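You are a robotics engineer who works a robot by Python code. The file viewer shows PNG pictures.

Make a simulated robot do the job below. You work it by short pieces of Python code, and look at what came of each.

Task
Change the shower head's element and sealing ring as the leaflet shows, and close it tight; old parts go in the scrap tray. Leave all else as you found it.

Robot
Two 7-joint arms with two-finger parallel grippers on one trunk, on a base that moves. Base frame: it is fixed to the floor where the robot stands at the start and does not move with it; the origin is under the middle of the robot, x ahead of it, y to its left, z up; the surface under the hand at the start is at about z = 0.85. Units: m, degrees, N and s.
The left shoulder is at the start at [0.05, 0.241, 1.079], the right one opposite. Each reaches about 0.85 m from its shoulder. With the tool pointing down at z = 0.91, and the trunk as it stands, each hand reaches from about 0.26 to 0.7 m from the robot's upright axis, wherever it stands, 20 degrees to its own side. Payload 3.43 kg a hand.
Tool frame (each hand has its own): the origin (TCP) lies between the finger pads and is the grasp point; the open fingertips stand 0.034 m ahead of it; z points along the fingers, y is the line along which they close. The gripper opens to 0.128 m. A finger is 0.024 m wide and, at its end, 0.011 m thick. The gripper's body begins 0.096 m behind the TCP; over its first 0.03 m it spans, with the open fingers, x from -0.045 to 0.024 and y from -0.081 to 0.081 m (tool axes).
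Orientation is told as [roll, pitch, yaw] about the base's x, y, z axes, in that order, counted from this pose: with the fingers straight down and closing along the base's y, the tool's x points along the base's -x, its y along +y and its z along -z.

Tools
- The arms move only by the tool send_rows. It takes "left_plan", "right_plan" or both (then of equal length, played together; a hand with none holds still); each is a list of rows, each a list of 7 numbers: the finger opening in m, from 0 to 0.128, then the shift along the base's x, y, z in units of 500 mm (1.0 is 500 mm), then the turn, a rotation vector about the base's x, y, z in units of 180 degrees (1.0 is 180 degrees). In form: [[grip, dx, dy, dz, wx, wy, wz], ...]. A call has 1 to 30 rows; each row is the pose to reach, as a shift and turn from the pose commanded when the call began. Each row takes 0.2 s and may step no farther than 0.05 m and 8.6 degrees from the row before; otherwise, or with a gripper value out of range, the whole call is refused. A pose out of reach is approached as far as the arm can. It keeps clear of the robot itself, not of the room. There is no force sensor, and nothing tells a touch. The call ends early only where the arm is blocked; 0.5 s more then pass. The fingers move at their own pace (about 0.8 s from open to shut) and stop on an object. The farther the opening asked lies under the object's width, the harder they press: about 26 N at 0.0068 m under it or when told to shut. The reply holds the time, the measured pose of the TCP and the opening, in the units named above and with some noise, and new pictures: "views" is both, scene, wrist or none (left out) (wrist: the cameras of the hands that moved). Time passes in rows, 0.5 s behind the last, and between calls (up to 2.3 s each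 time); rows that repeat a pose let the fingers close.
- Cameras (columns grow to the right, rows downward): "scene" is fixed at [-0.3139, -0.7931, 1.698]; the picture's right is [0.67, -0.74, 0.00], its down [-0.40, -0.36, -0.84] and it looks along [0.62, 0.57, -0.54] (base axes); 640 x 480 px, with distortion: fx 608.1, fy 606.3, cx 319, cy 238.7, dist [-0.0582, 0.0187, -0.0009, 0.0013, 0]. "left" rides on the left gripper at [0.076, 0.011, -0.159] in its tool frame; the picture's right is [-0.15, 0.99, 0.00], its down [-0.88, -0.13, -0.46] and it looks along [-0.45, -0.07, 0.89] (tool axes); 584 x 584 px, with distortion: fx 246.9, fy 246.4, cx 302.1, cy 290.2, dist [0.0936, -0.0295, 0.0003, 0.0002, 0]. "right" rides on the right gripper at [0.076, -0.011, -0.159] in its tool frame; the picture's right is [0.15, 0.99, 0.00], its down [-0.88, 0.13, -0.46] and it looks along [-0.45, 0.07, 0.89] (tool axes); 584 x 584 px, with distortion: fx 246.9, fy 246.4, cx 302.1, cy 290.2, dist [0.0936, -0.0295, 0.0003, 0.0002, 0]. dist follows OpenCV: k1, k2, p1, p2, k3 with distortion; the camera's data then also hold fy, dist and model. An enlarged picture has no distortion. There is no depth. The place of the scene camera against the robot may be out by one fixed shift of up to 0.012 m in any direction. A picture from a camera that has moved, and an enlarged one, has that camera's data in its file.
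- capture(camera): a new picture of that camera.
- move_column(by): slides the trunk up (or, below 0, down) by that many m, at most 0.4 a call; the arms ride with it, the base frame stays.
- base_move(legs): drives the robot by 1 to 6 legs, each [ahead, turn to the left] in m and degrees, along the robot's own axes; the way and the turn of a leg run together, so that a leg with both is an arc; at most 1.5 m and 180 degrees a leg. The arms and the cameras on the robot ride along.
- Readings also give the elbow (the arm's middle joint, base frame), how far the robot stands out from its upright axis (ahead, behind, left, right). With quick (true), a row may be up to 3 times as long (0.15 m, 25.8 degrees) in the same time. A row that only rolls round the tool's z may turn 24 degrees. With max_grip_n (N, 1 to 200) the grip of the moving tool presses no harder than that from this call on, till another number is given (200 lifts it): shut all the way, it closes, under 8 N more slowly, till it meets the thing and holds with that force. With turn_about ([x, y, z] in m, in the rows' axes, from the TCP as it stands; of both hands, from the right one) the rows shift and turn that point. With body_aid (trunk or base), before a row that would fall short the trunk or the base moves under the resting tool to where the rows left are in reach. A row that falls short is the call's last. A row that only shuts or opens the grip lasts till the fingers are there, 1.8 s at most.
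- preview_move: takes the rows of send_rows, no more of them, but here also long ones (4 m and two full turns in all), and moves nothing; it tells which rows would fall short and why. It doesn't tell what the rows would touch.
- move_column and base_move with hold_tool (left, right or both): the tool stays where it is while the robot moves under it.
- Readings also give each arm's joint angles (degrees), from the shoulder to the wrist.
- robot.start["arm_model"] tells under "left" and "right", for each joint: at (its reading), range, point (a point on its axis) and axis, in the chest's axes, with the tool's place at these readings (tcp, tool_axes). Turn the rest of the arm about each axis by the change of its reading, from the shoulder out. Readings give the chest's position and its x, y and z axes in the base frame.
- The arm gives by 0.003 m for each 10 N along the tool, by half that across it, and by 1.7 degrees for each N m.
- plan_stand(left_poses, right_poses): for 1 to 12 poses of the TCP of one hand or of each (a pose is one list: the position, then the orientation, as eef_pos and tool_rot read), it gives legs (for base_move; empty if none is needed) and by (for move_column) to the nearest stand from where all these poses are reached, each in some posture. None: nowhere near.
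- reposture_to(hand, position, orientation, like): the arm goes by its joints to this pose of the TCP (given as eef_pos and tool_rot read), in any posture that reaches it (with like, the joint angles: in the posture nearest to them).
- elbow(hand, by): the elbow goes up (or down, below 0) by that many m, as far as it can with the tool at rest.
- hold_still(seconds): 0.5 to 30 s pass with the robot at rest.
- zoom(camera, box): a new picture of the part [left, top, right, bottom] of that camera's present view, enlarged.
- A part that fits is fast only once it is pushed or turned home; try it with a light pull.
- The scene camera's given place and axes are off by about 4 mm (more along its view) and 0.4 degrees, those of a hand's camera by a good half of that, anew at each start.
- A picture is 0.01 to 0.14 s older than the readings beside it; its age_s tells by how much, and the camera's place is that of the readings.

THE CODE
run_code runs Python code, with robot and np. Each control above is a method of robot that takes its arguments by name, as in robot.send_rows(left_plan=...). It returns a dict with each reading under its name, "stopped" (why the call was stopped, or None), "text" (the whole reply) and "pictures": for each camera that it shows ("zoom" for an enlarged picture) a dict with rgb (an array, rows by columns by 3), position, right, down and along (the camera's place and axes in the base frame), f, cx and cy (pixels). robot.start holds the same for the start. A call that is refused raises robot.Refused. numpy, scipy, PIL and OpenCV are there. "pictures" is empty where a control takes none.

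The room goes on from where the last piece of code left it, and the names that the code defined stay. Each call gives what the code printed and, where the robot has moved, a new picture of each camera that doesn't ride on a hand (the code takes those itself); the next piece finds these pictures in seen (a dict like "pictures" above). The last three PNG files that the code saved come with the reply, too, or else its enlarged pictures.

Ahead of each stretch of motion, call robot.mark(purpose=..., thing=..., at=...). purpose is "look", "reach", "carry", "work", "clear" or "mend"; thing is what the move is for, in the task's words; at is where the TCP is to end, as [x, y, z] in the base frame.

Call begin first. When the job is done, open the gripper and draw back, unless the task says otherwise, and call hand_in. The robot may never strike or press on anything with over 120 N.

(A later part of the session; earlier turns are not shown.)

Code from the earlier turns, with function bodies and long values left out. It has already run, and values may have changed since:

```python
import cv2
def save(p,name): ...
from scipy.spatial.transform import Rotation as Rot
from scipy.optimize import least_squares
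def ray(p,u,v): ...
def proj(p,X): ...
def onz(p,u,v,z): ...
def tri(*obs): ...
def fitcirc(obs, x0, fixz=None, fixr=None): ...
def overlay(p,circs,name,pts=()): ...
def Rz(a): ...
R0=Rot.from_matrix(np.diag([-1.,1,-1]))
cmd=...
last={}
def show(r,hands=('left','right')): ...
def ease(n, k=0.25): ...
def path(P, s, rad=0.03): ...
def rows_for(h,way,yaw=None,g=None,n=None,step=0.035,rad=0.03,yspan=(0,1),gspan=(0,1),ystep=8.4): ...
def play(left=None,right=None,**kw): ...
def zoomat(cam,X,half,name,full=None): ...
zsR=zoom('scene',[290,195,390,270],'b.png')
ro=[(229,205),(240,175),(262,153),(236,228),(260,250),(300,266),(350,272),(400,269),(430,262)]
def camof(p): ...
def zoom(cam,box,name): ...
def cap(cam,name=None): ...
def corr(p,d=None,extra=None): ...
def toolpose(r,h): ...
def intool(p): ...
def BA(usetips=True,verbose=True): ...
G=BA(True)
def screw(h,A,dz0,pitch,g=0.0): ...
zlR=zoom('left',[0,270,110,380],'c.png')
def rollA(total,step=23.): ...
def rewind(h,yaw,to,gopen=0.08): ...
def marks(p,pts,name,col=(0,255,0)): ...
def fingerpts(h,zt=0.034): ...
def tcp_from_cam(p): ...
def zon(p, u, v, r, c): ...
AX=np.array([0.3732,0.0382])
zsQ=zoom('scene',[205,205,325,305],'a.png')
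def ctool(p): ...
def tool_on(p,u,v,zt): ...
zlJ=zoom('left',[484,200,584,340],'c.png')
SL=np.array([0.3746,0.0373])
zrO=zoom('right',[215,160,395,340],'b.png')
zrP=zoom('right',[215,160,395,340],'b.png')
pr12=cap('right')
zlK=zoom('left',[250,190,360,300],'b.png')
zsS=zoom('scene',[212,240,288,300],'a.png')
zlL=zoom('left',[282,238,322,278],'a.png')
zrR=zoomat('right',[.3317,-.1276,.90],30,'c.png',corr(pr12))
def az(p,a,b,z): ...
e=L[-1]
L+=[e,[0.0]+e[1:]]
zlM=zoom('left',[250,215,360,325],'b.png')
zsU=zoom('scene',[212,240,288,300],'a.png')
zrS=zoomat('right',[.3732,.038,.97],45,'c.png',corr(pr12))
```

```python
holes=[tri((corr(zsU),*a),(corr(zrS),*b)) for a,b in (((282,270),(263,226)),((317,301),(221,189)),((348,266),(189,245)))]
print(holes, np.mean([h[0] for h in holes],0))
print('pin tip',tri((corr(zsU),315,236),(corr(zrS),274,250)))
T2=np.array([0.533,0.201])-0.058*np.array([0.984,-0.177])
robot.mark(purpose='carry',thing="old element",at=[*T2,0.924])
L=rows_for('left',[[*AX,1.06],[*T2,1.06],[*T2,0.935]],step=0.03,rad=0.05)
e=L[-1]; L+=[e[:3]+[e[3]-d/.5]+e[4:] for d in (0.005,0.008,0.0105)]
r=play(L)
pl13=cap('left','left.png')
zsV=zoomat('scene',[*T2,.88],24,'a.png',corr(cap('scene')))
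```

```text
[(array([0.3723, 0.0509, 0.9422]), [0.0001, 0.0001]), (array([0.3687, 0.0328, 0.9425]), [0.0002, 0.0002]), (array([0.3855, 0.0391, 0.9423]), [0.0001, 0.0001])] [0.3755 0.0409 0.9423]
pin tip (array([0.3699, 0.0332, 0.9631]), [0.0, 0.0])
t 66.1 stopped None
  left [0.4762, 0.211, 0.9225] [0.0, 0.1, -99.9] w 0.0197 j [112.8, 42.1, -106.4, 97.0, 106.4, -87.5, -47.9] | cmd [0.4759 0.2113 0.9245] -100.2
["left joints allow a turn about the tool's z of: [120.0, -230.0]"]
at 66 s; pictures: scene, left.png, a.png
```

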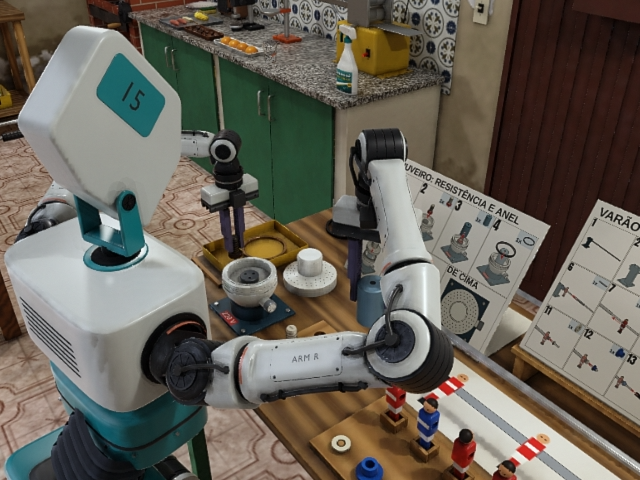

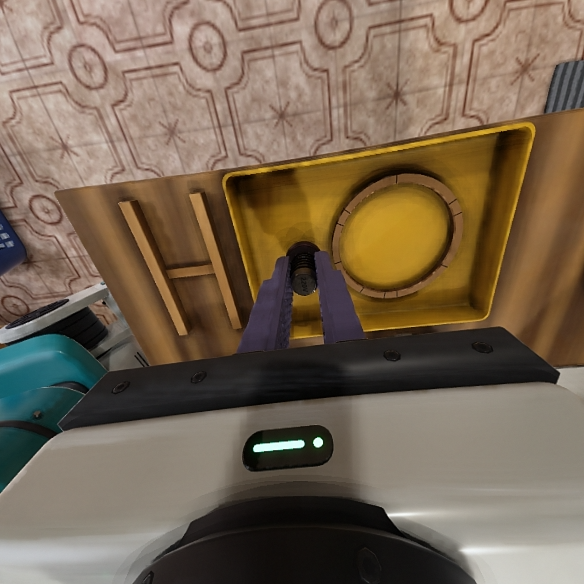

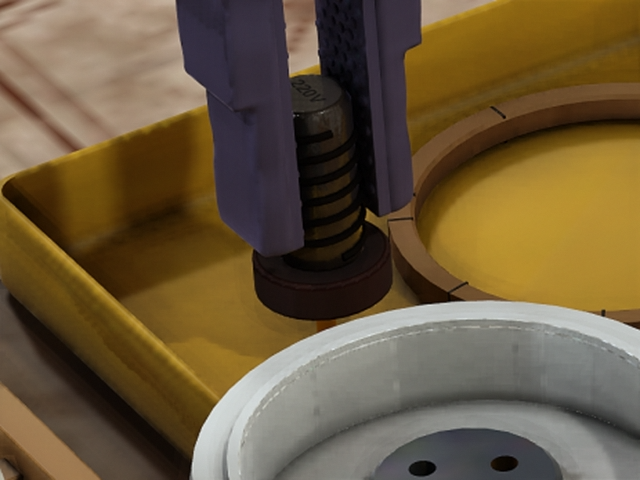

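```python
NE=np.array([0.332,-0.1276])
d=(np.array([*NE,0.92])-cmd['left']['p'])/.5
print(robot.preview_move(left_plan=[[0.05,0,0,0.2,0,0,0],[0.05,d[0],d[1],0.16,0,0,0],[0.05,*d,0,0,0]])['text'])
robot.mark(purpose='clear',thing="old element",at=[*T2,1.0])
r=play([[0,0,0,-0.0012/.5,0,0,0],[0.05,0,0,-0.0012/.5,0,0,0]])
robot.mark(purpose='reach',thing="new 220V element",at=[*NE,0.92])
L=rows_for('left',[[*T2,1.025],[*NE,1.02],[*NE,0.962]],rad=0.05,step=0.04)
r=play(L)
pl14=cap('left','left.png')
zlO=zoom('left',[250,195,360,305],'b.png')
zsW=zoomat('scene',[0.5,0.2,.87],36,'a.png',corr(cap('scene')))
```

```text
every row is in reach
t 67.0 stopped None
  left [0.4757, 0.2116, 0.9235] [0.0, 0.1, -99.9] w 0.0495 j [112.7, 42.3, -106.5, 97.1, 106.3, -87.4, -47.9] | cmd [0.4759 0.2113 0.9233] -100.2
["left joints allow a turn about the tool's z of: [120.0, -230.0]"]
t 70.7 stopped None
  left [0.3298, -0.1294, 0.9603] [-0.1, 0.2, -99.9] w 0.0495 j [120.8, -9.8, -97.5, 84.4, 121.9, -81.7, -10.3] | cmd [ 0.332  -0.1276  0.962 ] -100.2
["left joints allow a turn about the tool's z of: [170.0, -80.0]"]
at 71 s; pictures: scene, left.png, b.png, a.png
```

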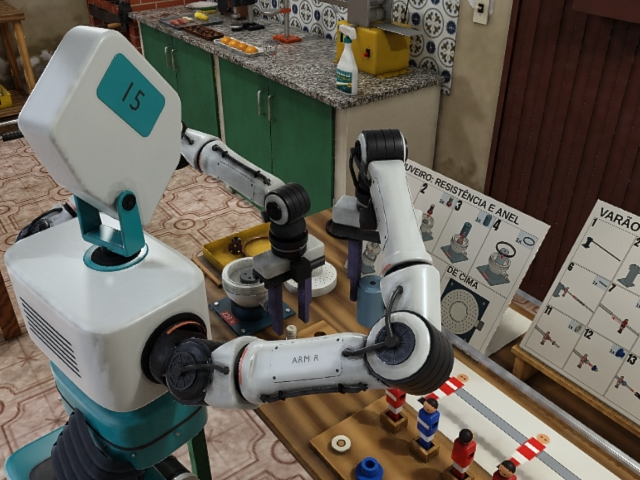

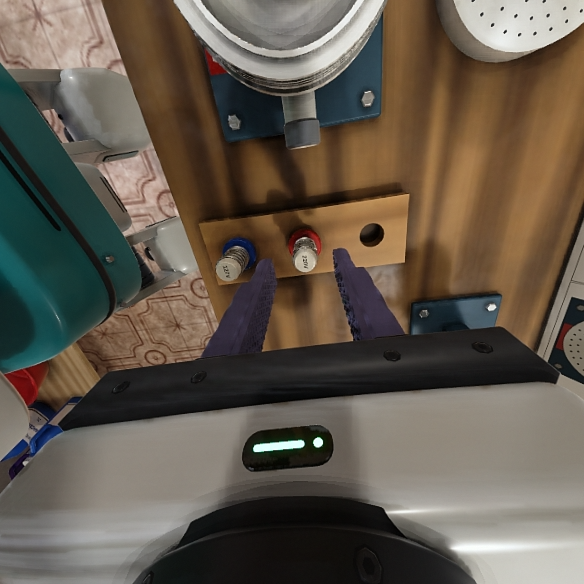

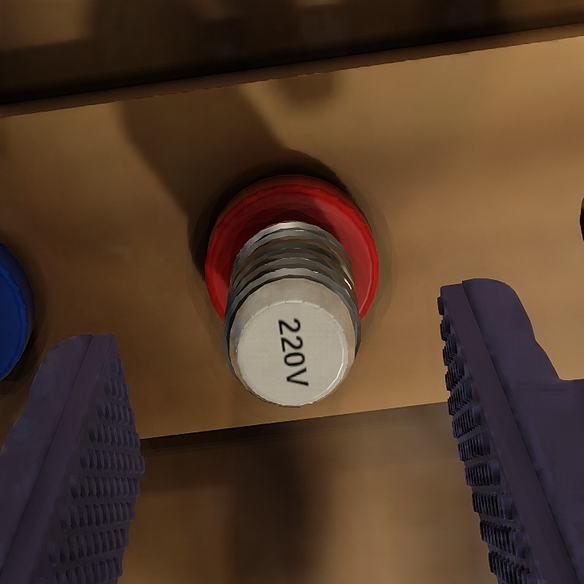

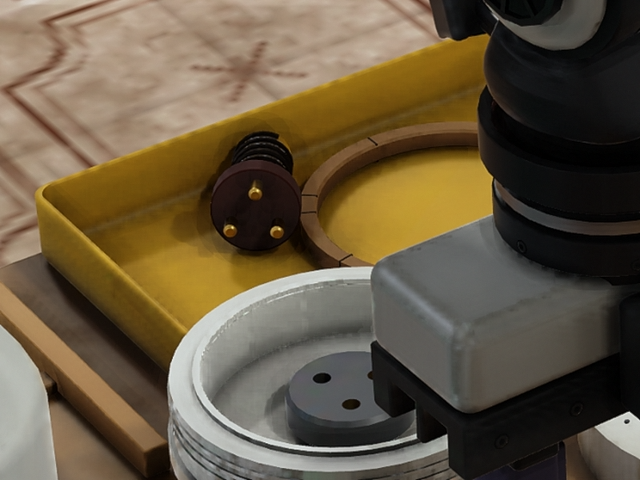

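```python
print(tcp_from_cam(pl14))
for zt in (0.0415,0.043): 
    print(tool_on(zlO,294,353,zt))
top_o=[(237,353),(252,316),(293,300),(335,316),(351,353),(335,389),(294,405),(254,390)]
def circ_tool(p,pts,r):
    s=least_squares(lambda x:[np.hypot(*(tool_on(p,u,v,x[2])[:2]-x[:2]))-r for u,v in pts],[0,0,0.04]); return s.x
def taz(p,a,b,z):
    A=tool_on(p,*a,z); B=tool_on(p,*b,z); return round(float(np.degrees(np.arctan2(B[1]-A[1],B[0]-A[0]))),1)
print('old label in tool',taz(zlM,(271,330),(284,398),0.0014),taz(zlM,(294,333),(306,403),0.0014),'hover',taz(zlL,(264,245),(288,404),.0494),taz(zlL,(317,252),(344,418),.0494))
print('old top in tool when held',tool_on(zlM,288,368,0.0014))
zlP=zoom('left',[285,242,325,282],'a.png')
```

```text
(array([ 0.3311, -0.1271,  0.9614]), array([  0.1316,   0.2917, -99.8969]))
[0.0015 0.0011 0.0415]
[0.0009 0.0011 0.043 ]
old label in tool 178.9 179.4 hover -179.3 179.7
old top in tool when held [-0.0006 -0.0002  0.0014]
at 71 s; pictures: a.png
```

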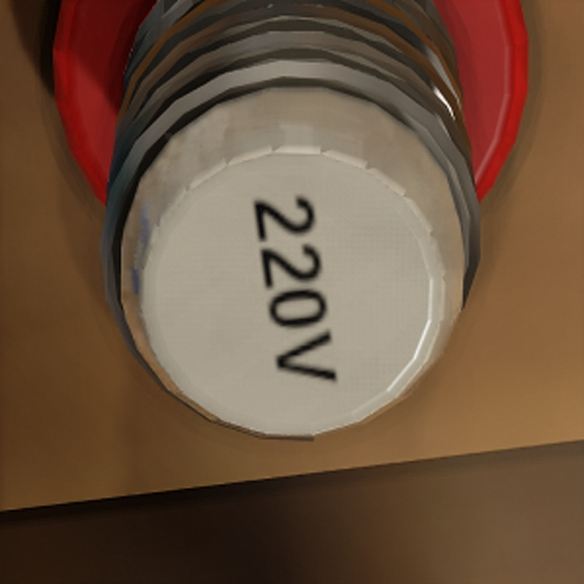

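```python
print('new label in tool',taz(zlP,(255,203),(277,367),.0425),taz(zlP,(312,205),(335,379),.0425))
NE=np.array([0.333,-0.1266])
L=rows_for('left',[[*NE,0.9205]],g=0.042,n=6); e=L[-1]; L+=[e,[0.0]+e[1:]]
r=play(L)
zlQ=zoom('left',[250,215,360,325],'b.png')
```

```text
new label in tool -178.7 -179.0
t 73.4 stopped None
  left [0.3309, -0.1273, 0.9201] [-0.4, 0.3, -100.3] w 0.0196 j [117.4, -10.2, -101.2, 86.6, 119.0, -77.4, -9.6] | cmd [ 0.333  -0.1266  0.9205] -100.2
["left joints allow a turn about the tool's z of: [170.0, -80.0]"]
at 73 s; pictures: scene, b.png
```

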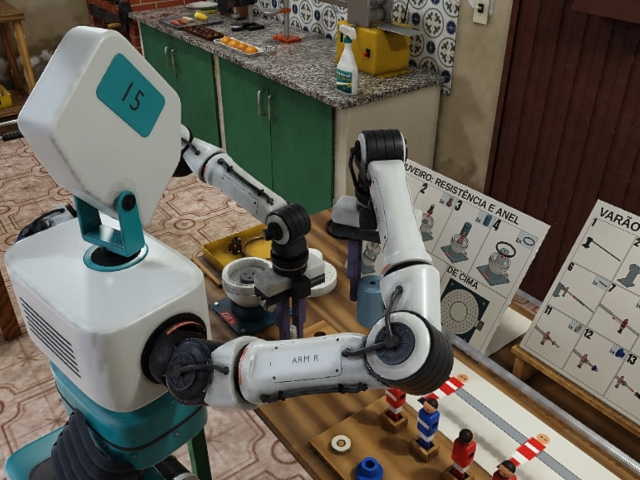

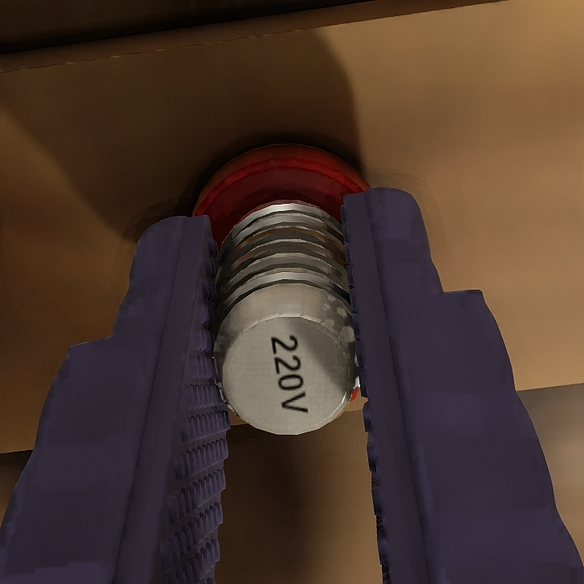

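```python
robot.mark(purpose='carry',thing="new 220V element",at=[*AX,1.002])
L=[[0,0,0,d/.5,0,0,0] for d in (0.003,0.009,0.02)]
s=ease(13); pts,_=path([[*NE,0.9405],[*NE,1.058],[*AX,1.058],[*AX,1.032]],s,0.04)
L+=[[0,*((p-cmd['left']['p'])/.5),0,0,0] for p in pts]; L+=[L[-1]]
r=play(L)
zlS=zoom('left',[250,215,360,325],'b.png')
zsX=zoom('scene',[212,240,288,300],'a.png')
zrT=zoomat('right',[.3732,.038,.97],45,'c.png',corr(pr12))
```

```text
t 76.9 stopped None
  left [0.3738, 0.0392, 1.0329] [-0.1, 0.3, -100.3] w 0.0196 j [124.3, 19.7, -94.7, 99.0, 122.9, -92.5, -21.8] | cmd [0.3732 0.0382 1.032 ] -100.2
["left joints allow a turn about the tool's z of: [160.0, -220.0]"]
at 77 s; pictures: scene, b.png, a.png, c.png
```

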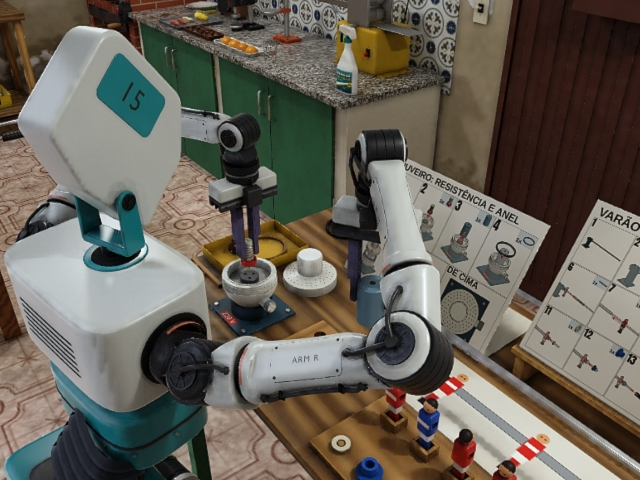

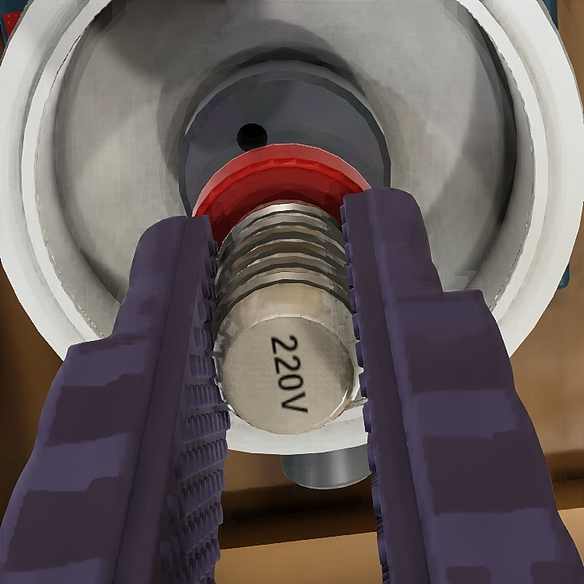

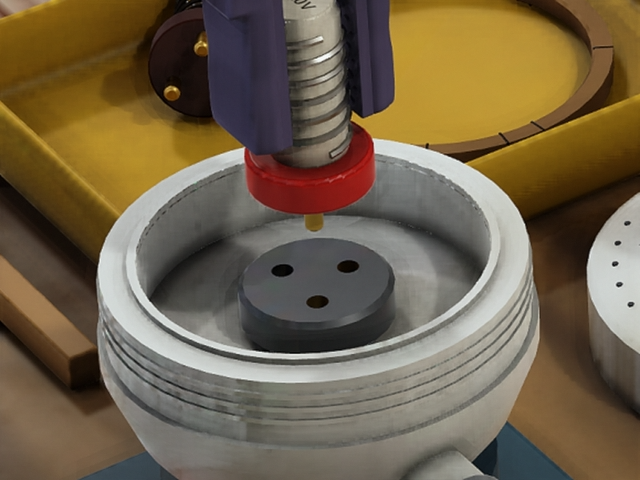

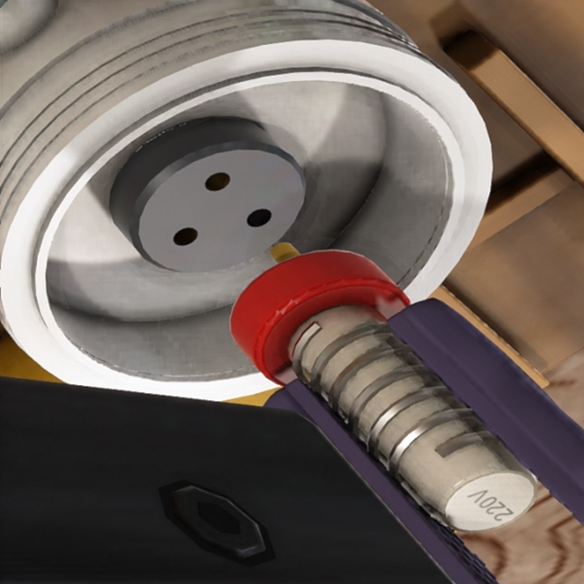

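```python
def blob(p,u,v,r=16,mode='dark'):
    im=p['rgb'].astype(float); y0,x0=int(v-r),int(u-r); w=im[y0:y0+2*r+1,x0:x0+2*r+1]
    if mode=='dark':
        g=w[...,2]; m=g<(g.min()+np.median(g))/2
    else:
        g=w[...,0]-w[...,2]; m=(g>g.max()*0.5)&(w[...,1]>w[...,0]*0.6)
    n,lab=cv2.connectedComponents(m.astype(np.uint8)); k=np.argmax([0]+[(lab==i).sum() for i in range(1,n)])
    ys,xs=np.nonzero(lab==k); return xs.mean()+x0,ys.mean()+y0,xs+x0,ys+y0
for S_,R_,hs,hr,ps,pr_ in ((zsU,zrS,[(282,270),(317,301),(348,266)],[(263,226),(221,189),(189,245)],(315,232),(278,252)),(zsX,zrT,[(282,270),(317,301),(348,266)],[(259,217),(217,181),(185,236)],(314,222),(283,251))):
    H=[tri((corr(S_),*blob(S_,*a)[:2]),(corr(R_),*blob(R_,*b)[:2]))[0] for a,b in zip(hs,hr)]
    _,_,xs,ys=blob(S_,*ps,mode='gold'); a=(xs.mean(),ys.max()-4)
    _,_,xs,ys=blob(R_,*pr_,mode='gold'); dvec=np.array([-0.62,-0.78]); t=xs*dvec[0]+ys*dvec[1]; m=t>t.max()-9; b=(xs[m].mean(),ys[m].mean())
    P=tri((corr(S_),*a),(corr(R_),*b)); print(np.array(H),a,b,P,'pin-hole',P[0]-H[1])
```

```text
[[0.3724 0.0511 0.9421]
 [0.3689 0.0331 0.9422]
 [0.3854 0.0391 0.9423]] (np.float64(314.55350553505536), np.int64(234)) (np.float64(275.36129032258066), np.float64(249.06451612903226)) (array([0.3693, 0.0325, 0.964 ]), [0.0003, 0.0003]) pin-hole [ 0.0004 -0.0006  0.0218]
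[[0.372  0.0506 0.9423]
 [0.3686 0.0326 0.9423]
 [0.3851 0.0387 0.9424]] (np.float64(313.71031746031747), np.int64(225)) (np.float64(278.95454545454544), np.float64(248.97402597402598)) (array([0.369 , 0.0322, 0.9669]), [0.0006, 0.0006]) pin-hole [ 0.0004 -0.0004  0.0246]
at 77 s; pictures: none, as the robot has not moved
```

```python
robot.mark(purpose='work',thing="new 220V element",at=[*AX,0.998])
r=play([[0,-0.0003/.5,0.0004/.5,-d/.5,0,0,0] for d in (0.005,0.011,0.016,0.0195,0.022,0.0245,0.027,0.029)])
zsY=zoom('scene',[212,240,288,300],'a.png')
zrU=zoomat('right',[.3732,.038,.97],45,'c.png',corr(pr12))
zlT=zoom('left',[250,215,360,325],'b.png')
```

```text
t 79.0 stopped None
  left [0.373, 0.0388, 1.0024] [-0.1, 0.3, -100.3] w 0.0196 j [122.3, 20.3, -96.9, 102.3, 120.5, -88.8, -20.5] | cmd [0.3729 0.0386 1.003 ] -100.2
["left joints allow a turn about the tool's z of: [160.0, -220.0]"]
at 79 s; pictures: scene, a.png, c.png, b.png
```

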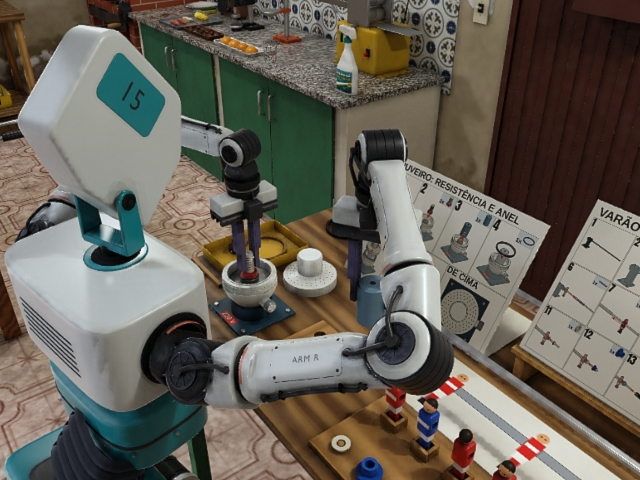

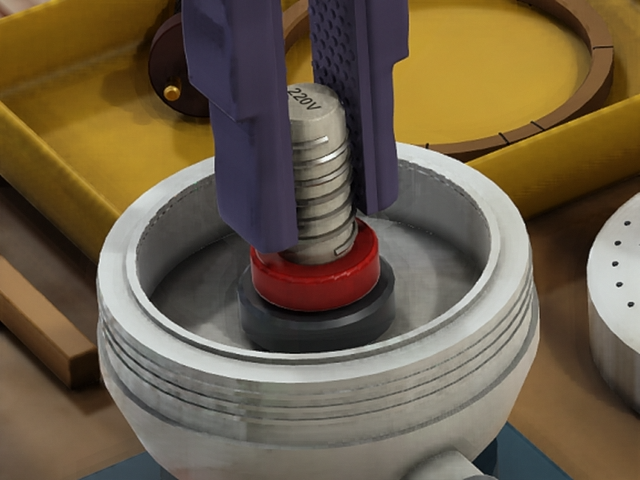

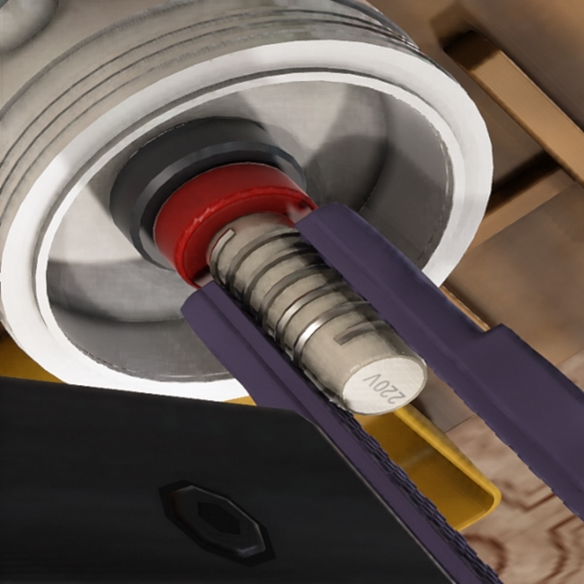

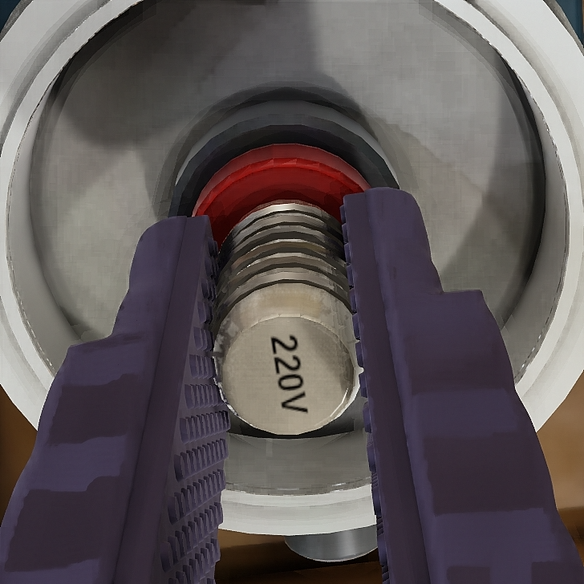

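```python
r=play([[0,0,0,-d/.5,0,0,0] for d in (0.002,0.004,0.006,0.0075,0.0075)])
zsZ=zoom('scene',[212,240,288,300],'a.png')
zrV=zoomat('right',[.3732,.038,.97],45,'c.png',corr(pr12))
zlU=zoom('left',[250,215,360,325],'b.png')
```

```text
t 80.1 stopped None
  left [0.3728, 0.0388, 1.0008] [0.1, 0.3, -100.4] w 0.0196 j [122.0, 20.3, -96.9, 102.6, 120.1, -88.6, -20.3] | cmd [0.3729 0.0386 0.9955] -100.2
["left joints allow a turn about the tool's z of: [160.0, -220.0]"]
at 80 s; pictures: scene, a.png, c.png, b.png
```

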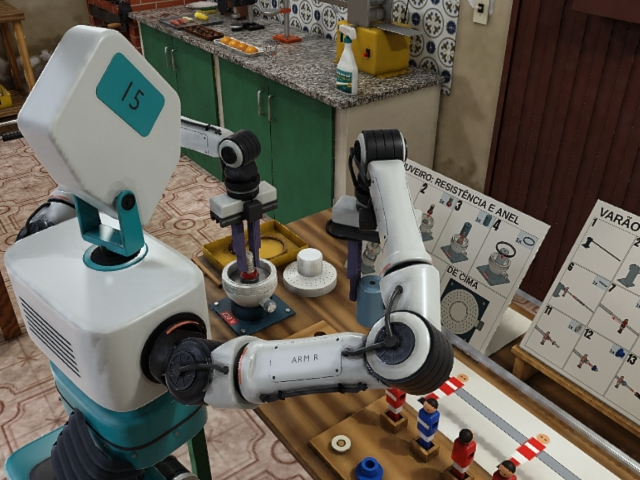

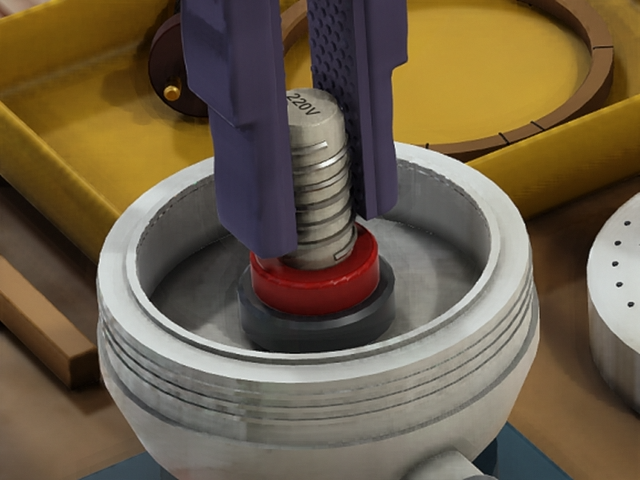

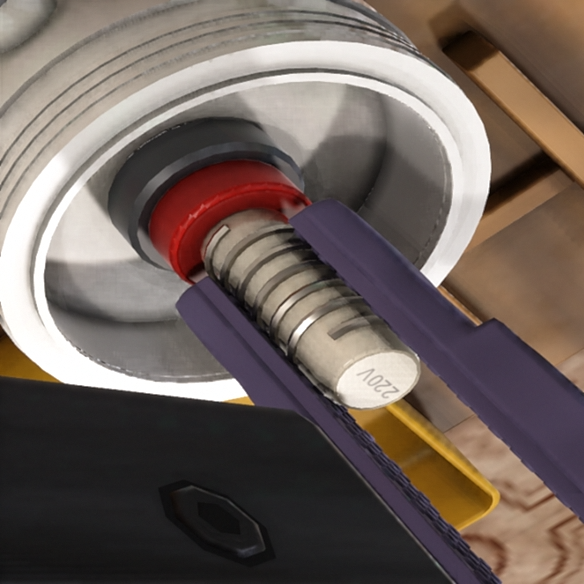

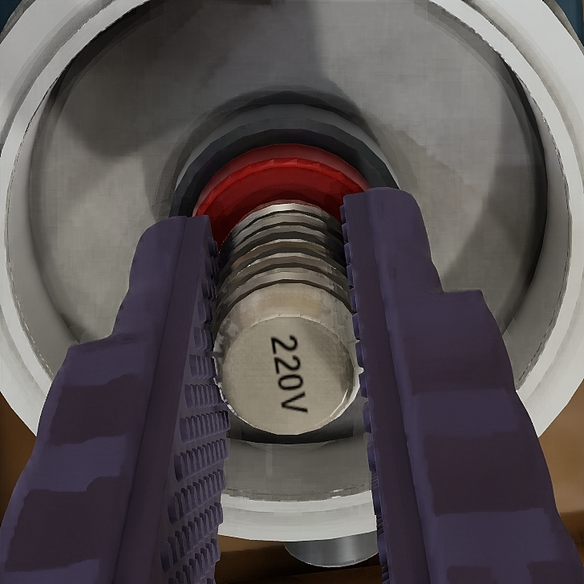

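```python
r=play([[0,0,0,d/.5,0,0,0] for d in (0.003,0.0055,0.0066,0.0066)])
zsZ2=zoom('scene',[212,240,288,300],'a.png')
def shift(a,b,box):
    x0,y0,x1,y1=box
    A=cv2.cvtColor(a['rgb'],cv2.COLOR_RGB2GRAY).astype(np.float32); B=cv2.cvtColor(b['rgb'],cv2.COLOR_RGB2GRAY).astype(np.float32)
    m=14; res=cv2.matchTemplate(B[y0-m:y1+m,x0-m:x1+m],A[y0:y1,x0:x1],cv2.TM_CCOEFF_NORMED)
    j,i=np.unravel_index(res.argmax(),res.shape)
    def sub(a_,b_,c_): return 0.5*(a_-c_)/(a_-2*b_+c_)
    try: return round(i-m+sub(*res[j,i-1:i+2]),2),round(j-m+sub(*res[j-1:j+2,i]),2),round(float(res.max()),2)
    except Exception: return i-m,j-m,float(res.max())
print('collar',shift(zsZ,zsZ2,(290,265,385,320)),'finger',shift(zsZ,zsZ2,(200,60,285,140)),'body',shift(zsZ,zsZ2,(380,330,540,440)))
```

```text
t 81.0 stopped None
  left [0.3729, 0.0388, 1.0008] [0.0, 0.3, -100.4] w 0.0196 j [122.1, 20.3, -96.7, 102.6, 120.1, -88.7, -20.2] | cmd [0.3729 0.0386 1.0021] -100.2
["left joints allow a turn about the tool's z of: [160.0, -220.0]"]
collar (np.float64(0.02), np.float64(0.02), 1.0) finger (np.float64(0.07), np.float64(-0.07), 0.99) body (np.float64(-0.01), np.float64(0.0), 1.0)
at 81 s; pictures: scene, a.png
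```

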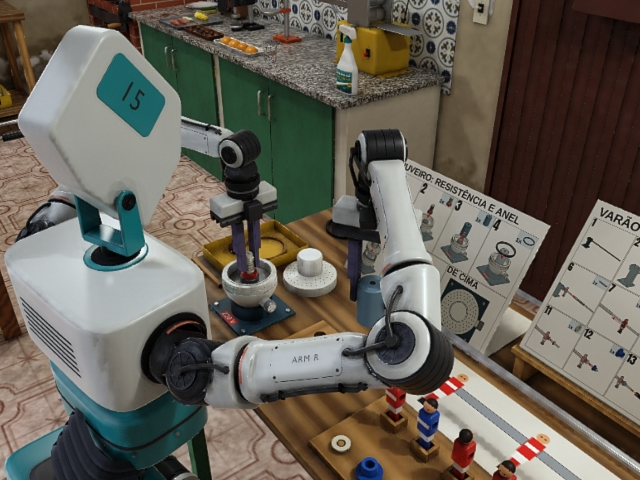

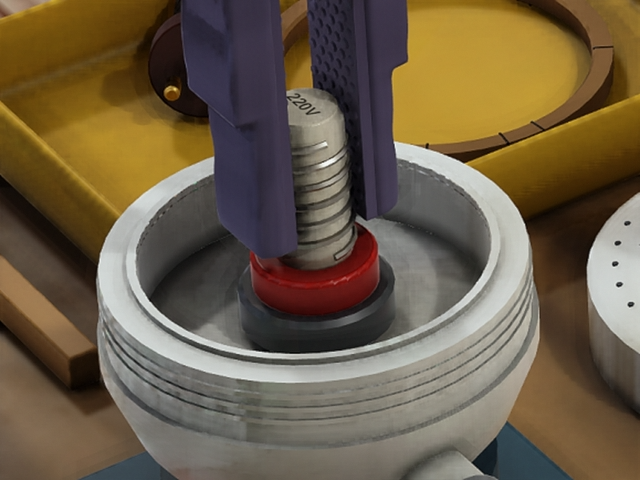

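```python
from scipy.spatial.transform import Slerp
rj=[(583,53),(500,100),(420,155),(350,225),(300,295),(271,370),(271,430),(300,490),(360,532),(450,552),(550,542)]
rR=[(12,260),(40,185),(100,163),(170,160),(300,205),(400,290),(444,390),(425,448),(330,486),(200,465),(80,385)]
print(fitcirc([(corr(zlJ),rj)],[.78,.11,.857,.056],fixz=.858), fitcirc([(corr(zlR),rR)],[.78,.11,.857,.056],fixz=.858), fitcirc([(corr(zsR),ro)],[.78,.11,.857,.056],fixz=.858))
print(fitcirc([(corr(zlJ),rj),(corr(zlR),rR),(corr(zsR),ro)],[.78,.11,.857,.056]))
TH=40.
def Qt(az,th=TH): return Rz(az)*Rot.from_euler('y',-th,degrees=True)*Rz(-180)
def tcp_for(apex,Q): return np.array(apex)-(Q*R0).apply([-0.0115,0,0.034])
def prow(h,p,Q,g):
    c=cmd[h]; return [g,*((np.array(p)-c['p'])/.5),*((Q*c['Q'].inv()).as_rotvec()/np.pi)]
RING=np.array([0.784,0.1165])
Qa=Qt(-10); Pa=tcp_for([*RING,0.851],Qa); print(Pa)
rows=[prow('left',[*AX,1.06],cmd['left']['Q'],.1),prow('left',[0.5,0.17,1.06],Qt(10,10),.1),prow('left',Pa+[0,0,.06],Qa,.1),prow('left',Pa,Qa,.1),prow('left',Pa+[0,0,.06],Qa,.1),
      prow('left',tcp_for([0.6,0.1,1.03],Qt(-45)),Qt(-45),.1),prow('left',tcp_for([*AX,1.03],Qt(-80)),Qt(-80),.1),prow('left',tcp_for([*AX,0.953],Qt(-80)),Qt(-80),.1)]
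print(np.array(rows))
print(robot.preview_move(left_plan=[list(map(float,q)) for q in rows])['text'])
```

```text
(array([0.7829, 0.1122, 0.858 , 0.0557]), 0.00053) (array([0.7825, 0.116 , 0.858 , 0.0568]), 0.00054) (array([0.7801, 0.1094, 0.858 , 0.0561]), 0.00105)
(array([0.7834, 0.1129, 0.8571, 0.0565]), 0.00224)
[0.7712 0.1188 0.8844]
[[ 0.1     0.0006 -0.0008  0.1158  0.      0.      0.    ]
 [ 0.1     0.2542  0.2628  0.1158  0.0417 -0.0419 -0.3867]
 [ 0.1     0.7965  0.1603 -0.1153  0.1406 -0.2016 -0.4767]
 [ 0.1     0.7965  0.1603 -0.2353  0.1406 -0.2016 -0.4767]
 [ 0.1     0.7965  0.1603 -0.1153  0.1406 -0.2016 -0.4767]
 [ 0.1     0.4358  0.1412  0.1227  0.081  -0.2586 -0.6598]
 [ 0.1    -0.0039  0.0249  0.1227 -0.0005 -0.3102 -0.8391]
 [ 0.1    -0.0039  0.0249 -0.0313 -0.0005 -0.3102 -0.8391]]
left hand would fall short: row 7, 8 (row 7: joint 7 at its end (1 is at the shoulder); short by 0.23 m and 37.0 degrees; another posture of the arm reaches the last pose; with body_aid the robot looks for a place from which the rows are in reach)
at 81 s; pictures: scene
```

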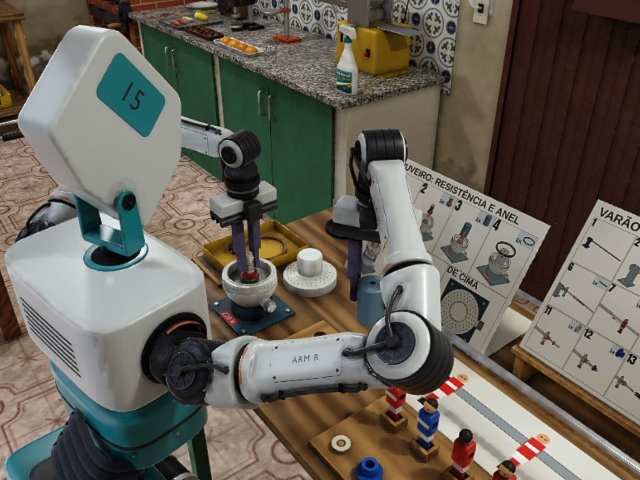

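```python
AM=robot.start['arm_model']
def fk(h,q):
    m=AM[h]; Rm=np.eye(3); t=np.zeros(3); pts=[]
    for i in range(7):
        a=np.array(m['axis'][i],float); a/=np.linalg.norm(a); p=np.array(m['point'][i],float)
        pts.append(Rm@p+t)
        Ri=Rot.from_rotvec(a*np.radians(q[i]-m['at'][i])).as_matrix()
        t=Rm@(p-Ri@p)+t; Rm=Rm@Ri
    ch=np.array([0,0,1.0795])
    return Rm@np.array(m['tcp'])+t+ch, Rm@np.array(m['tool_axes']).T, np.array(pts)+ch
def ik(h,p,Q,q0):
    Rt=(Q*R0).as_matrix(); rg=np.array(AM[h]['range'])
    def res(q):
        P,Rm,_=fk(h,q); return np.r_[(P-p)*1000,Rot.from_matrix(Rm@Rt.T).as_rotvec()*200,(q-q0)*0.003]
    s=least_squares(res,np.clip(q0,rg[:,0]+.01,rg[:,1]-.01),bounds=(rg[:,0],rg[:,1])); return s.x,np.linalg.norm(s.fun[:6])
for azp in (-20,-35,-50,-60):
    rows2=rows[:5]+[prow('left',tcp_for([0.6,0.1,1.03],Qt((azp-10)/2)),Qt((azp-10)/2),.1),prow('left',tcp_for([*AX,1.03],Qt(azp)),Qt(azp),.1),prow('left',tcp_for([*AX,0.953],Qt(azp)),Qt(azp),.1)]
    print(azp,robot.preview_move(left_plan=[list(map(float,q)) for q in rows2])['text'])
q=np.array(last['left_joint angles'],float)
for p,Q in (([0.5,0.17,1.06],Qt(10,10)),(Pa+[0,0,.06],Qa),(Pa,Qa),(tcp_for([0.6,0.1,1.03],Qt(-25)),Qt(-25)),(tcp_for([*AX,1.03],Qt(-45)),Qt(-45)),(tcp_for([*AX,.953],Qt(-45)),Qt(-45))):
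    q,e=ik('left',np.array(p),Q,q); print(q.round(0),round(e,2),fk('left',q)[2][[3,5]].round(3).tolist())
```

```text
-20 every row is in reach
-35 every row is in reach
-50 every row is in reach
-60 every row is in reach
[ 121.   33.  -95.   88.  106.  -99. -116.] 0.0 [[0.283, 0.394, 1.218], [0.46, 0.163, 1.292]]
[  99.   11. -103.   43.   87.  -52. -153.] 0.0 [[0.354, 0.283, 1.124], [0.622, 0.145, 1.125]]
[  94.   12. -105.   44.   84.  -47. -150.] 0.0 [[0.357, 0.284, 1.097], [0.622, 0.145, 1.065]]
[ 118.   37.  -97.   96.   90.  -64. -143.] 0.0 [[0.28, 0.413, 1.198], [0.451, 0.169, 1.244]]
[ 126.   47.  -88.  133.   99.  -65. -131.] 0.0 [[0.233, 0.453, 1.215], [0.257, 0.155, 1.244]]
[ 118.   47.  -95.  141.   81.  -60. -123.] 0.0 [[0.25, 0.455, 1.183], [0.257, 0.155, 1.167]]
at 81 s; pictures: scene
```

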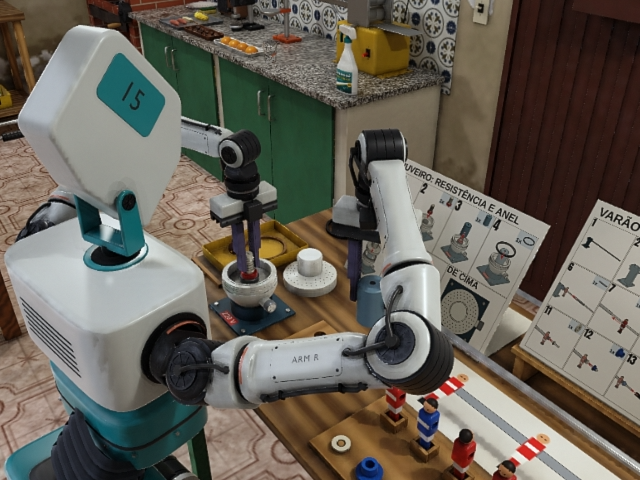

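```python
def rowsQ(h,way,Qs,g=None,n=None,step=0.04,rad=0.04,qspan=(0,1),gspan=(0,1),astep=8.3):
    c=cmd[h]; P=[c['p']]+[np.array(w,float) for w in way]
    if not callable(Qs):
        Qend=Qs; sl=Slerp([0,1],Rot.concatenate([c['Q'],Qend])); Qs=lambda t: sl(t)
    def build(n):
        s=ease(n); pts,L=path(P,s,rad); t=(np.arange(n)+1)/n
        sq=np.clip((t-qspan[0])/(qspan[1]-qspan[0]),0,1); sg=np.clip((t-gspan[0])/(gspan[1]-gspan[0]),0,1)
        gg=c['g']+(0 if g is None else (g-c['g']))*sg
        return [prow(h,pts[i],Qs(sq[i]),gg[i]) for i in range(n)]
    if n is None:
        for n in range(2,31):
            r=np.array([[0]*7]+build(n)); Rr=Rot.from_rotvec(r[:,4:]*np.pi)
            if np.linalg.norm(np.diff(r[:,1:4],axis=0),axis=1).max()*.5<=step and np.degrees((Rr[1:]*Rr[:-1].inv()).magnitude()).max()<=astep: break
    return build(n)
RING=np.array([0.783,0.1135]); Pa=tcp_for([*RING,0.851],Qa)
robot.mark(purpose='clear',thing="new 220V element",at=[*AX,1.06])
r=play([[0.05,0,0,0,0,0,0]])
robot.mark(purpose='carry',thing="sleeve over the element",at=[*SL,1.005])
L=rowsQ('left',[[*AX,1.075],[0.58,0.16,1.06],Pa+[0,0,0.045]],Qa,g=0.128,qspan=(0.15,0.95),gspan=(0.2,0.6),rad=0.05)
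n=len(L); print(n)
Rr=[[0,0,0,0,0,0,0]]*(n-12)+rows_for('right',[[*SL,1.112],[*SL,1.085]],yaw=0,n=14,rad=0.02,yspan=(0,0.7)); Rr+=[Rr[-1]]
r=play(L,Rr)
pl15=cap('left','left.png'); pr15=cap('right')
zrW=zoom('right',[215,160,395,340],'b.png')
zsa=zoom('scene',[205,205,325,305],'a.png')
```

```text
t 81.8 stopped None
  left [0.372, 0.0383, 1.002] [-0.3, 0.0, -100.3] w 0.0498 j [121.9, 20.4, -96.5, 102.5, 120.4, -88.8, -20.4] | cmd [0.3729 0.0386 1.0021] -100.2
["left joints allow a turn about the tool's z of: [160.0, -220.0]"]
16
t 85.8 stopped None
  left [0.7719, 0.1139, 0.9299] [-0.1, 39.8, 170.1] w 0.1279 j [96.6, 11.0, -98.9, 43.2, 82.5, -53.1, -152.2] | cmd [0.7702 0.1158 0.9294] -186.0
  right [0.3742, 0.0388, 1.0831] [0.2, 0.2, 0.1] w 0.0472 j [135.1, 4.0, -101.3, 80.4, -44.4, 91.6, -107.6] | cmd [0.3746 0.0373 1.085 ] 0.0
["left joints allow a turn about the tool's z of: [20.0, -330.0]", "right joints allow a turn about the tool's z of: [310.0, -80.0]"]
at 86 s; pictures: scene, left.png, b.png, a.png
```

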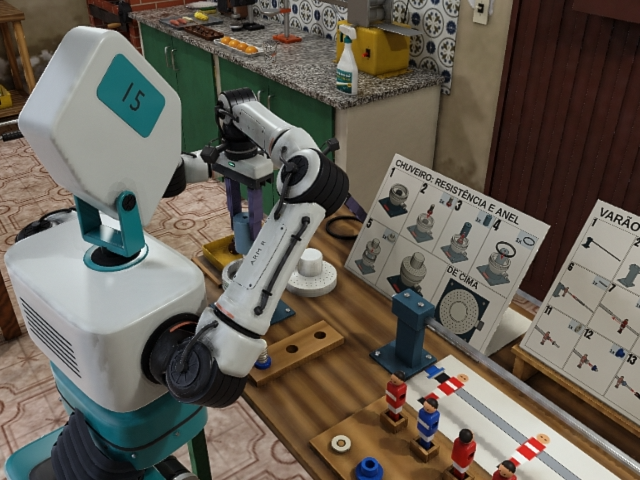

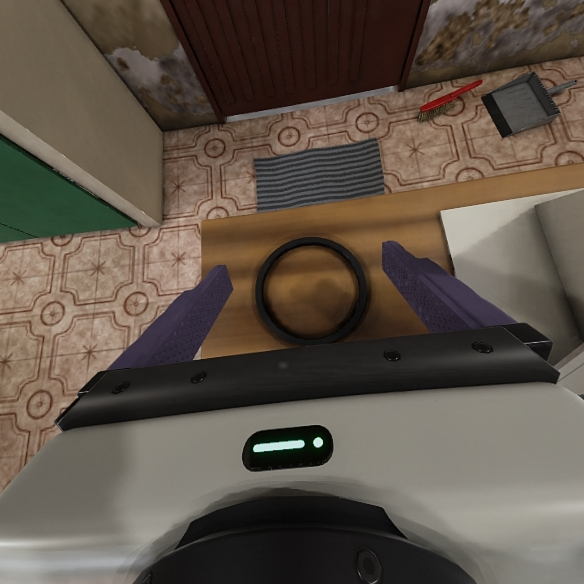

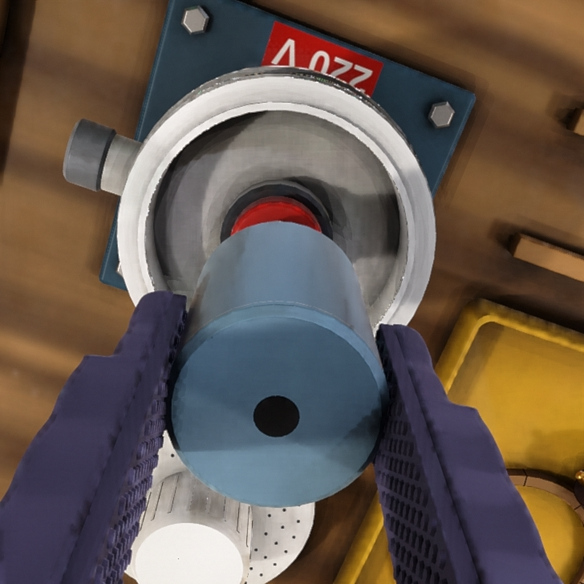

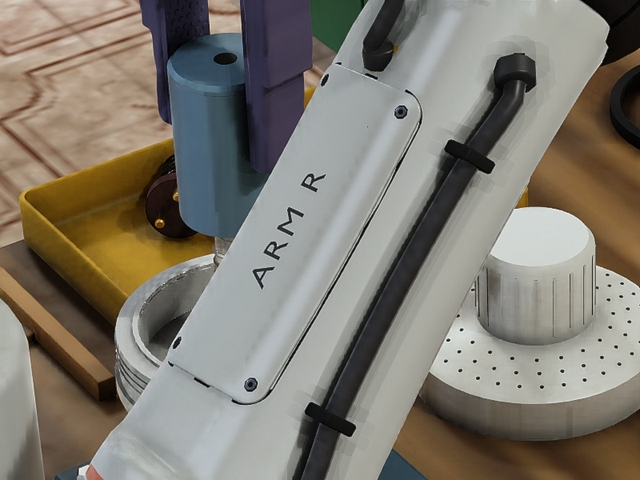

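```python
def mid(p,a,b,z): return (tool_on(p,*a,z)+tool_on(p,*b,z))/2
print('then 1.005',mid(zrO,(175,25),(482,141),1.005-.8586),'1.025',mid(zrP,(183,20),(472,130),1.025-.8586),'now',mid(zrW,(195,19),(441,114),1.085-.8586))
r=play(right=rows_for('right',[[*SL,1.025]],n=8))
zrX=zoom('right',[215,160,395,340],'b.png')
print(shift(zrP,zrX,(150,16,215,55)),shift(zrP,zrX,(445,105,500,160)),shift(zrP,zrX,(20,140,110,230)),shift(zrP,zrX,(240,380,320,450)))
```

```text
then 1.005 [0.0567 0.0104 0.1464] 1.025 [0.0579 0.0107 0.1664] now [0.0569 0.0094 0.2264]
t 87.9 stopped None
  right [0.3737, 0.0381, 1.0241] [0.2, 0.2, 0.1] w 0.0472 j [131.7, 4.9, -104.7, 88.4, -47.7, 83.2, -104.7] | cmd [0.3746 0.0373 1.025 ] 0.0
["right joints allow a turn about the tool's z of: [210.0, -80.0]"]
(np.float64(-1.34), np.float64(1.51), 0.98) (np.float64(-3.0), np.float64(2.2), 0.98) (np.float64(-1.71), np.float64(0.65), 0.99) (np.float64(-0.03), np.float64(0.16), 0.98)
at 88 s; pictures: scene, b.png
```

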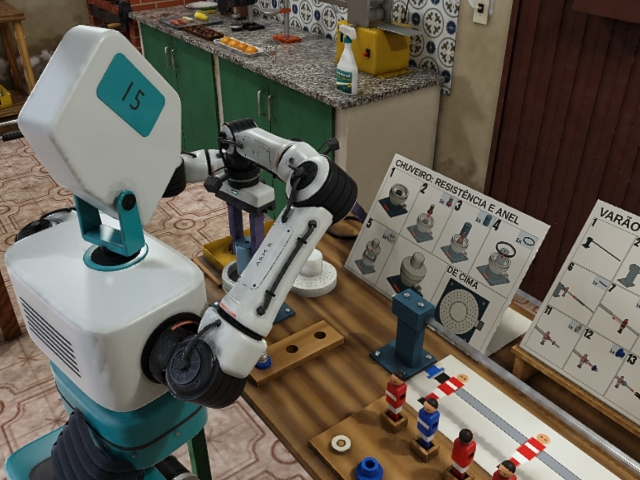

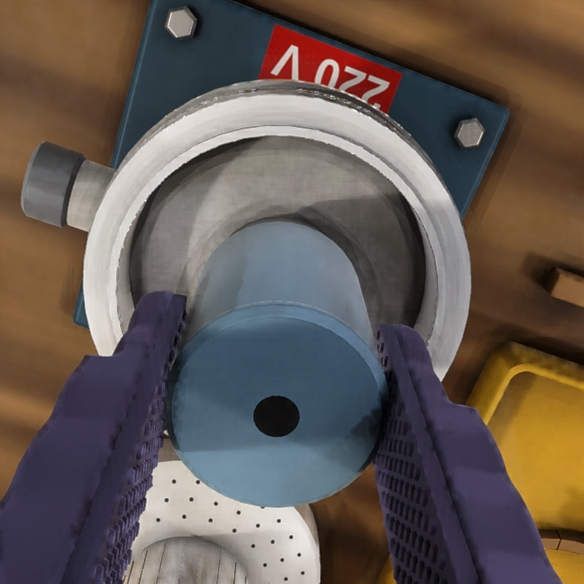

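```python
robot.mark(purpose='work',thing="sleeve over the element",at=[*SL,1.002])
r=play(right=[[0,0.0005/.5,-0.0008/.5,-d/.5,0,0,0] for d in (0.003,0.007,0.010,0.013,0.016,0.019,0.022,0.0245,0.0245)])
zrY=zoom('right',[215,160,395,340],'b.png')
print(shift(zrO,zrY,(145,16,205,55)),shift(zrO,zrY,(455,115,510,170)),shift(zrO,zrY,(16,150,100,240)),shift(zrO,zrY,(240,380,320,450)))
zsb=zoom('scene',[205,205,325,305],'a.png')
print(shift(zsQ,zsb,(225,205,250,230)))
```

```text
t 89.7 stopped None
  right [0.374, 0.0388, 1.0045] [0.1, 0.3, 0.0] w 0.0471 j [130.0, 5.0, -105.7, 90.5, -49.4, 80.9, -103.6] | cmd [0.3751 0.0365 1.0005] 0.0
["right joints allow a turn about the tool's z of: [200.0, -80.0]"]
(np.float64(1.18), np.float64(-1.0), 0.99) (np.float64(0.86), np.float64(0.21), 0.98) (np.float64(0.75), np.float64(-1.85), 0.99) (np.float64(-0.02), np.float64(0.14), 0.98)
(np.float64(0.57), np.float64(-0.17), 0.91)
at 90 s; pictures: scene, b.png, a.png
```

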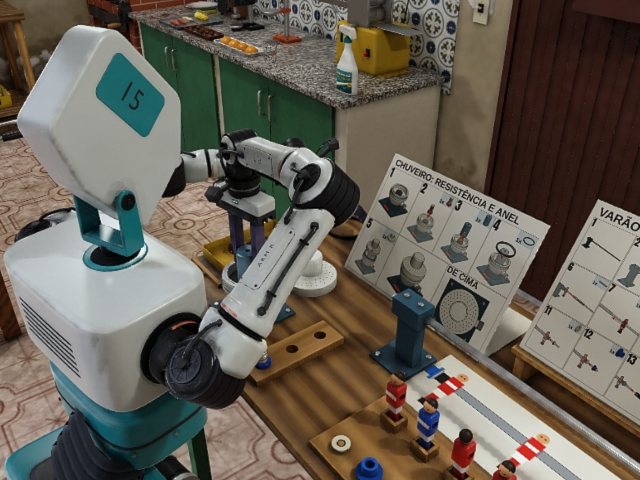

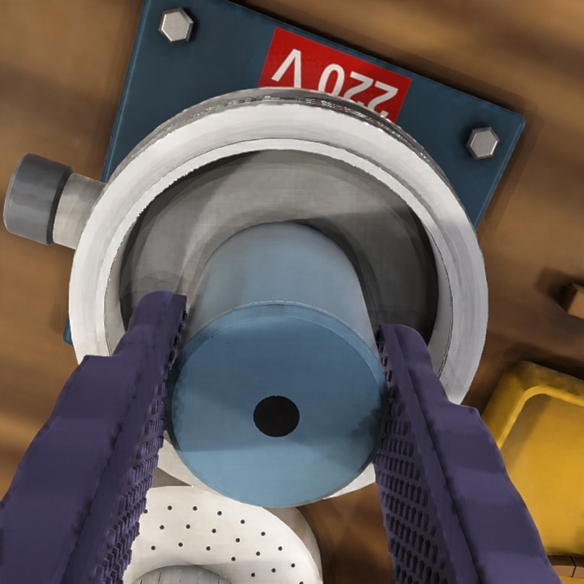

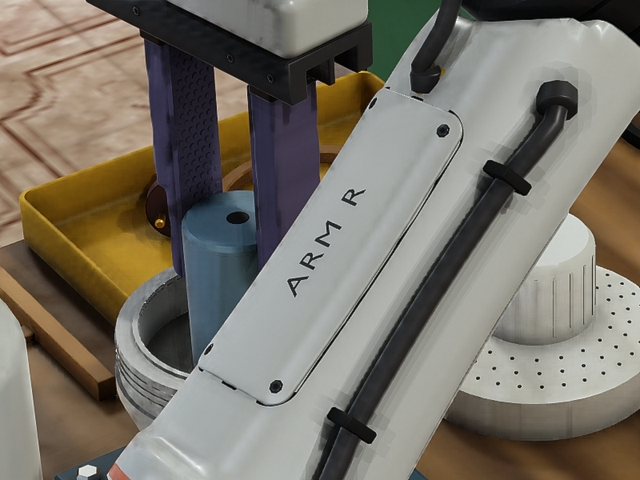

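```python
r=play(right=[[0,-0.0003/.5,0.0005/.5,d/.5,0,0,0] for d in (0.003,0.0055,0.0055)])
zsc=zoom('scene',[205,205,325,305],'a.png')
print('sleeve',shift(zsb,zsc,(225,205,250,230)))
zlV=zoom('left',[245,222,380,357],'b.png')
zsd=zoom('scene',[312,200,372,245],'c.png')
```

```text
t 90.4 stopped None
  right [0.3739, 0.0389, 1.0045] [0.1, 0.3, 0.0] w 0.0471 j [130.0, 4.9, -105.6, 90.5, -49.3, 81.0, -103.5] | cmd [0.3748 0.037  1.006 ] 0.0
["right joints allow a turn about the tool's z of: [210.0, -80.0]"]
sleeve (np.float64(-0.36), np.float64(-0.04), 0.99)
at 90 s; pictures: scene, a.png, b.png, c.png
```

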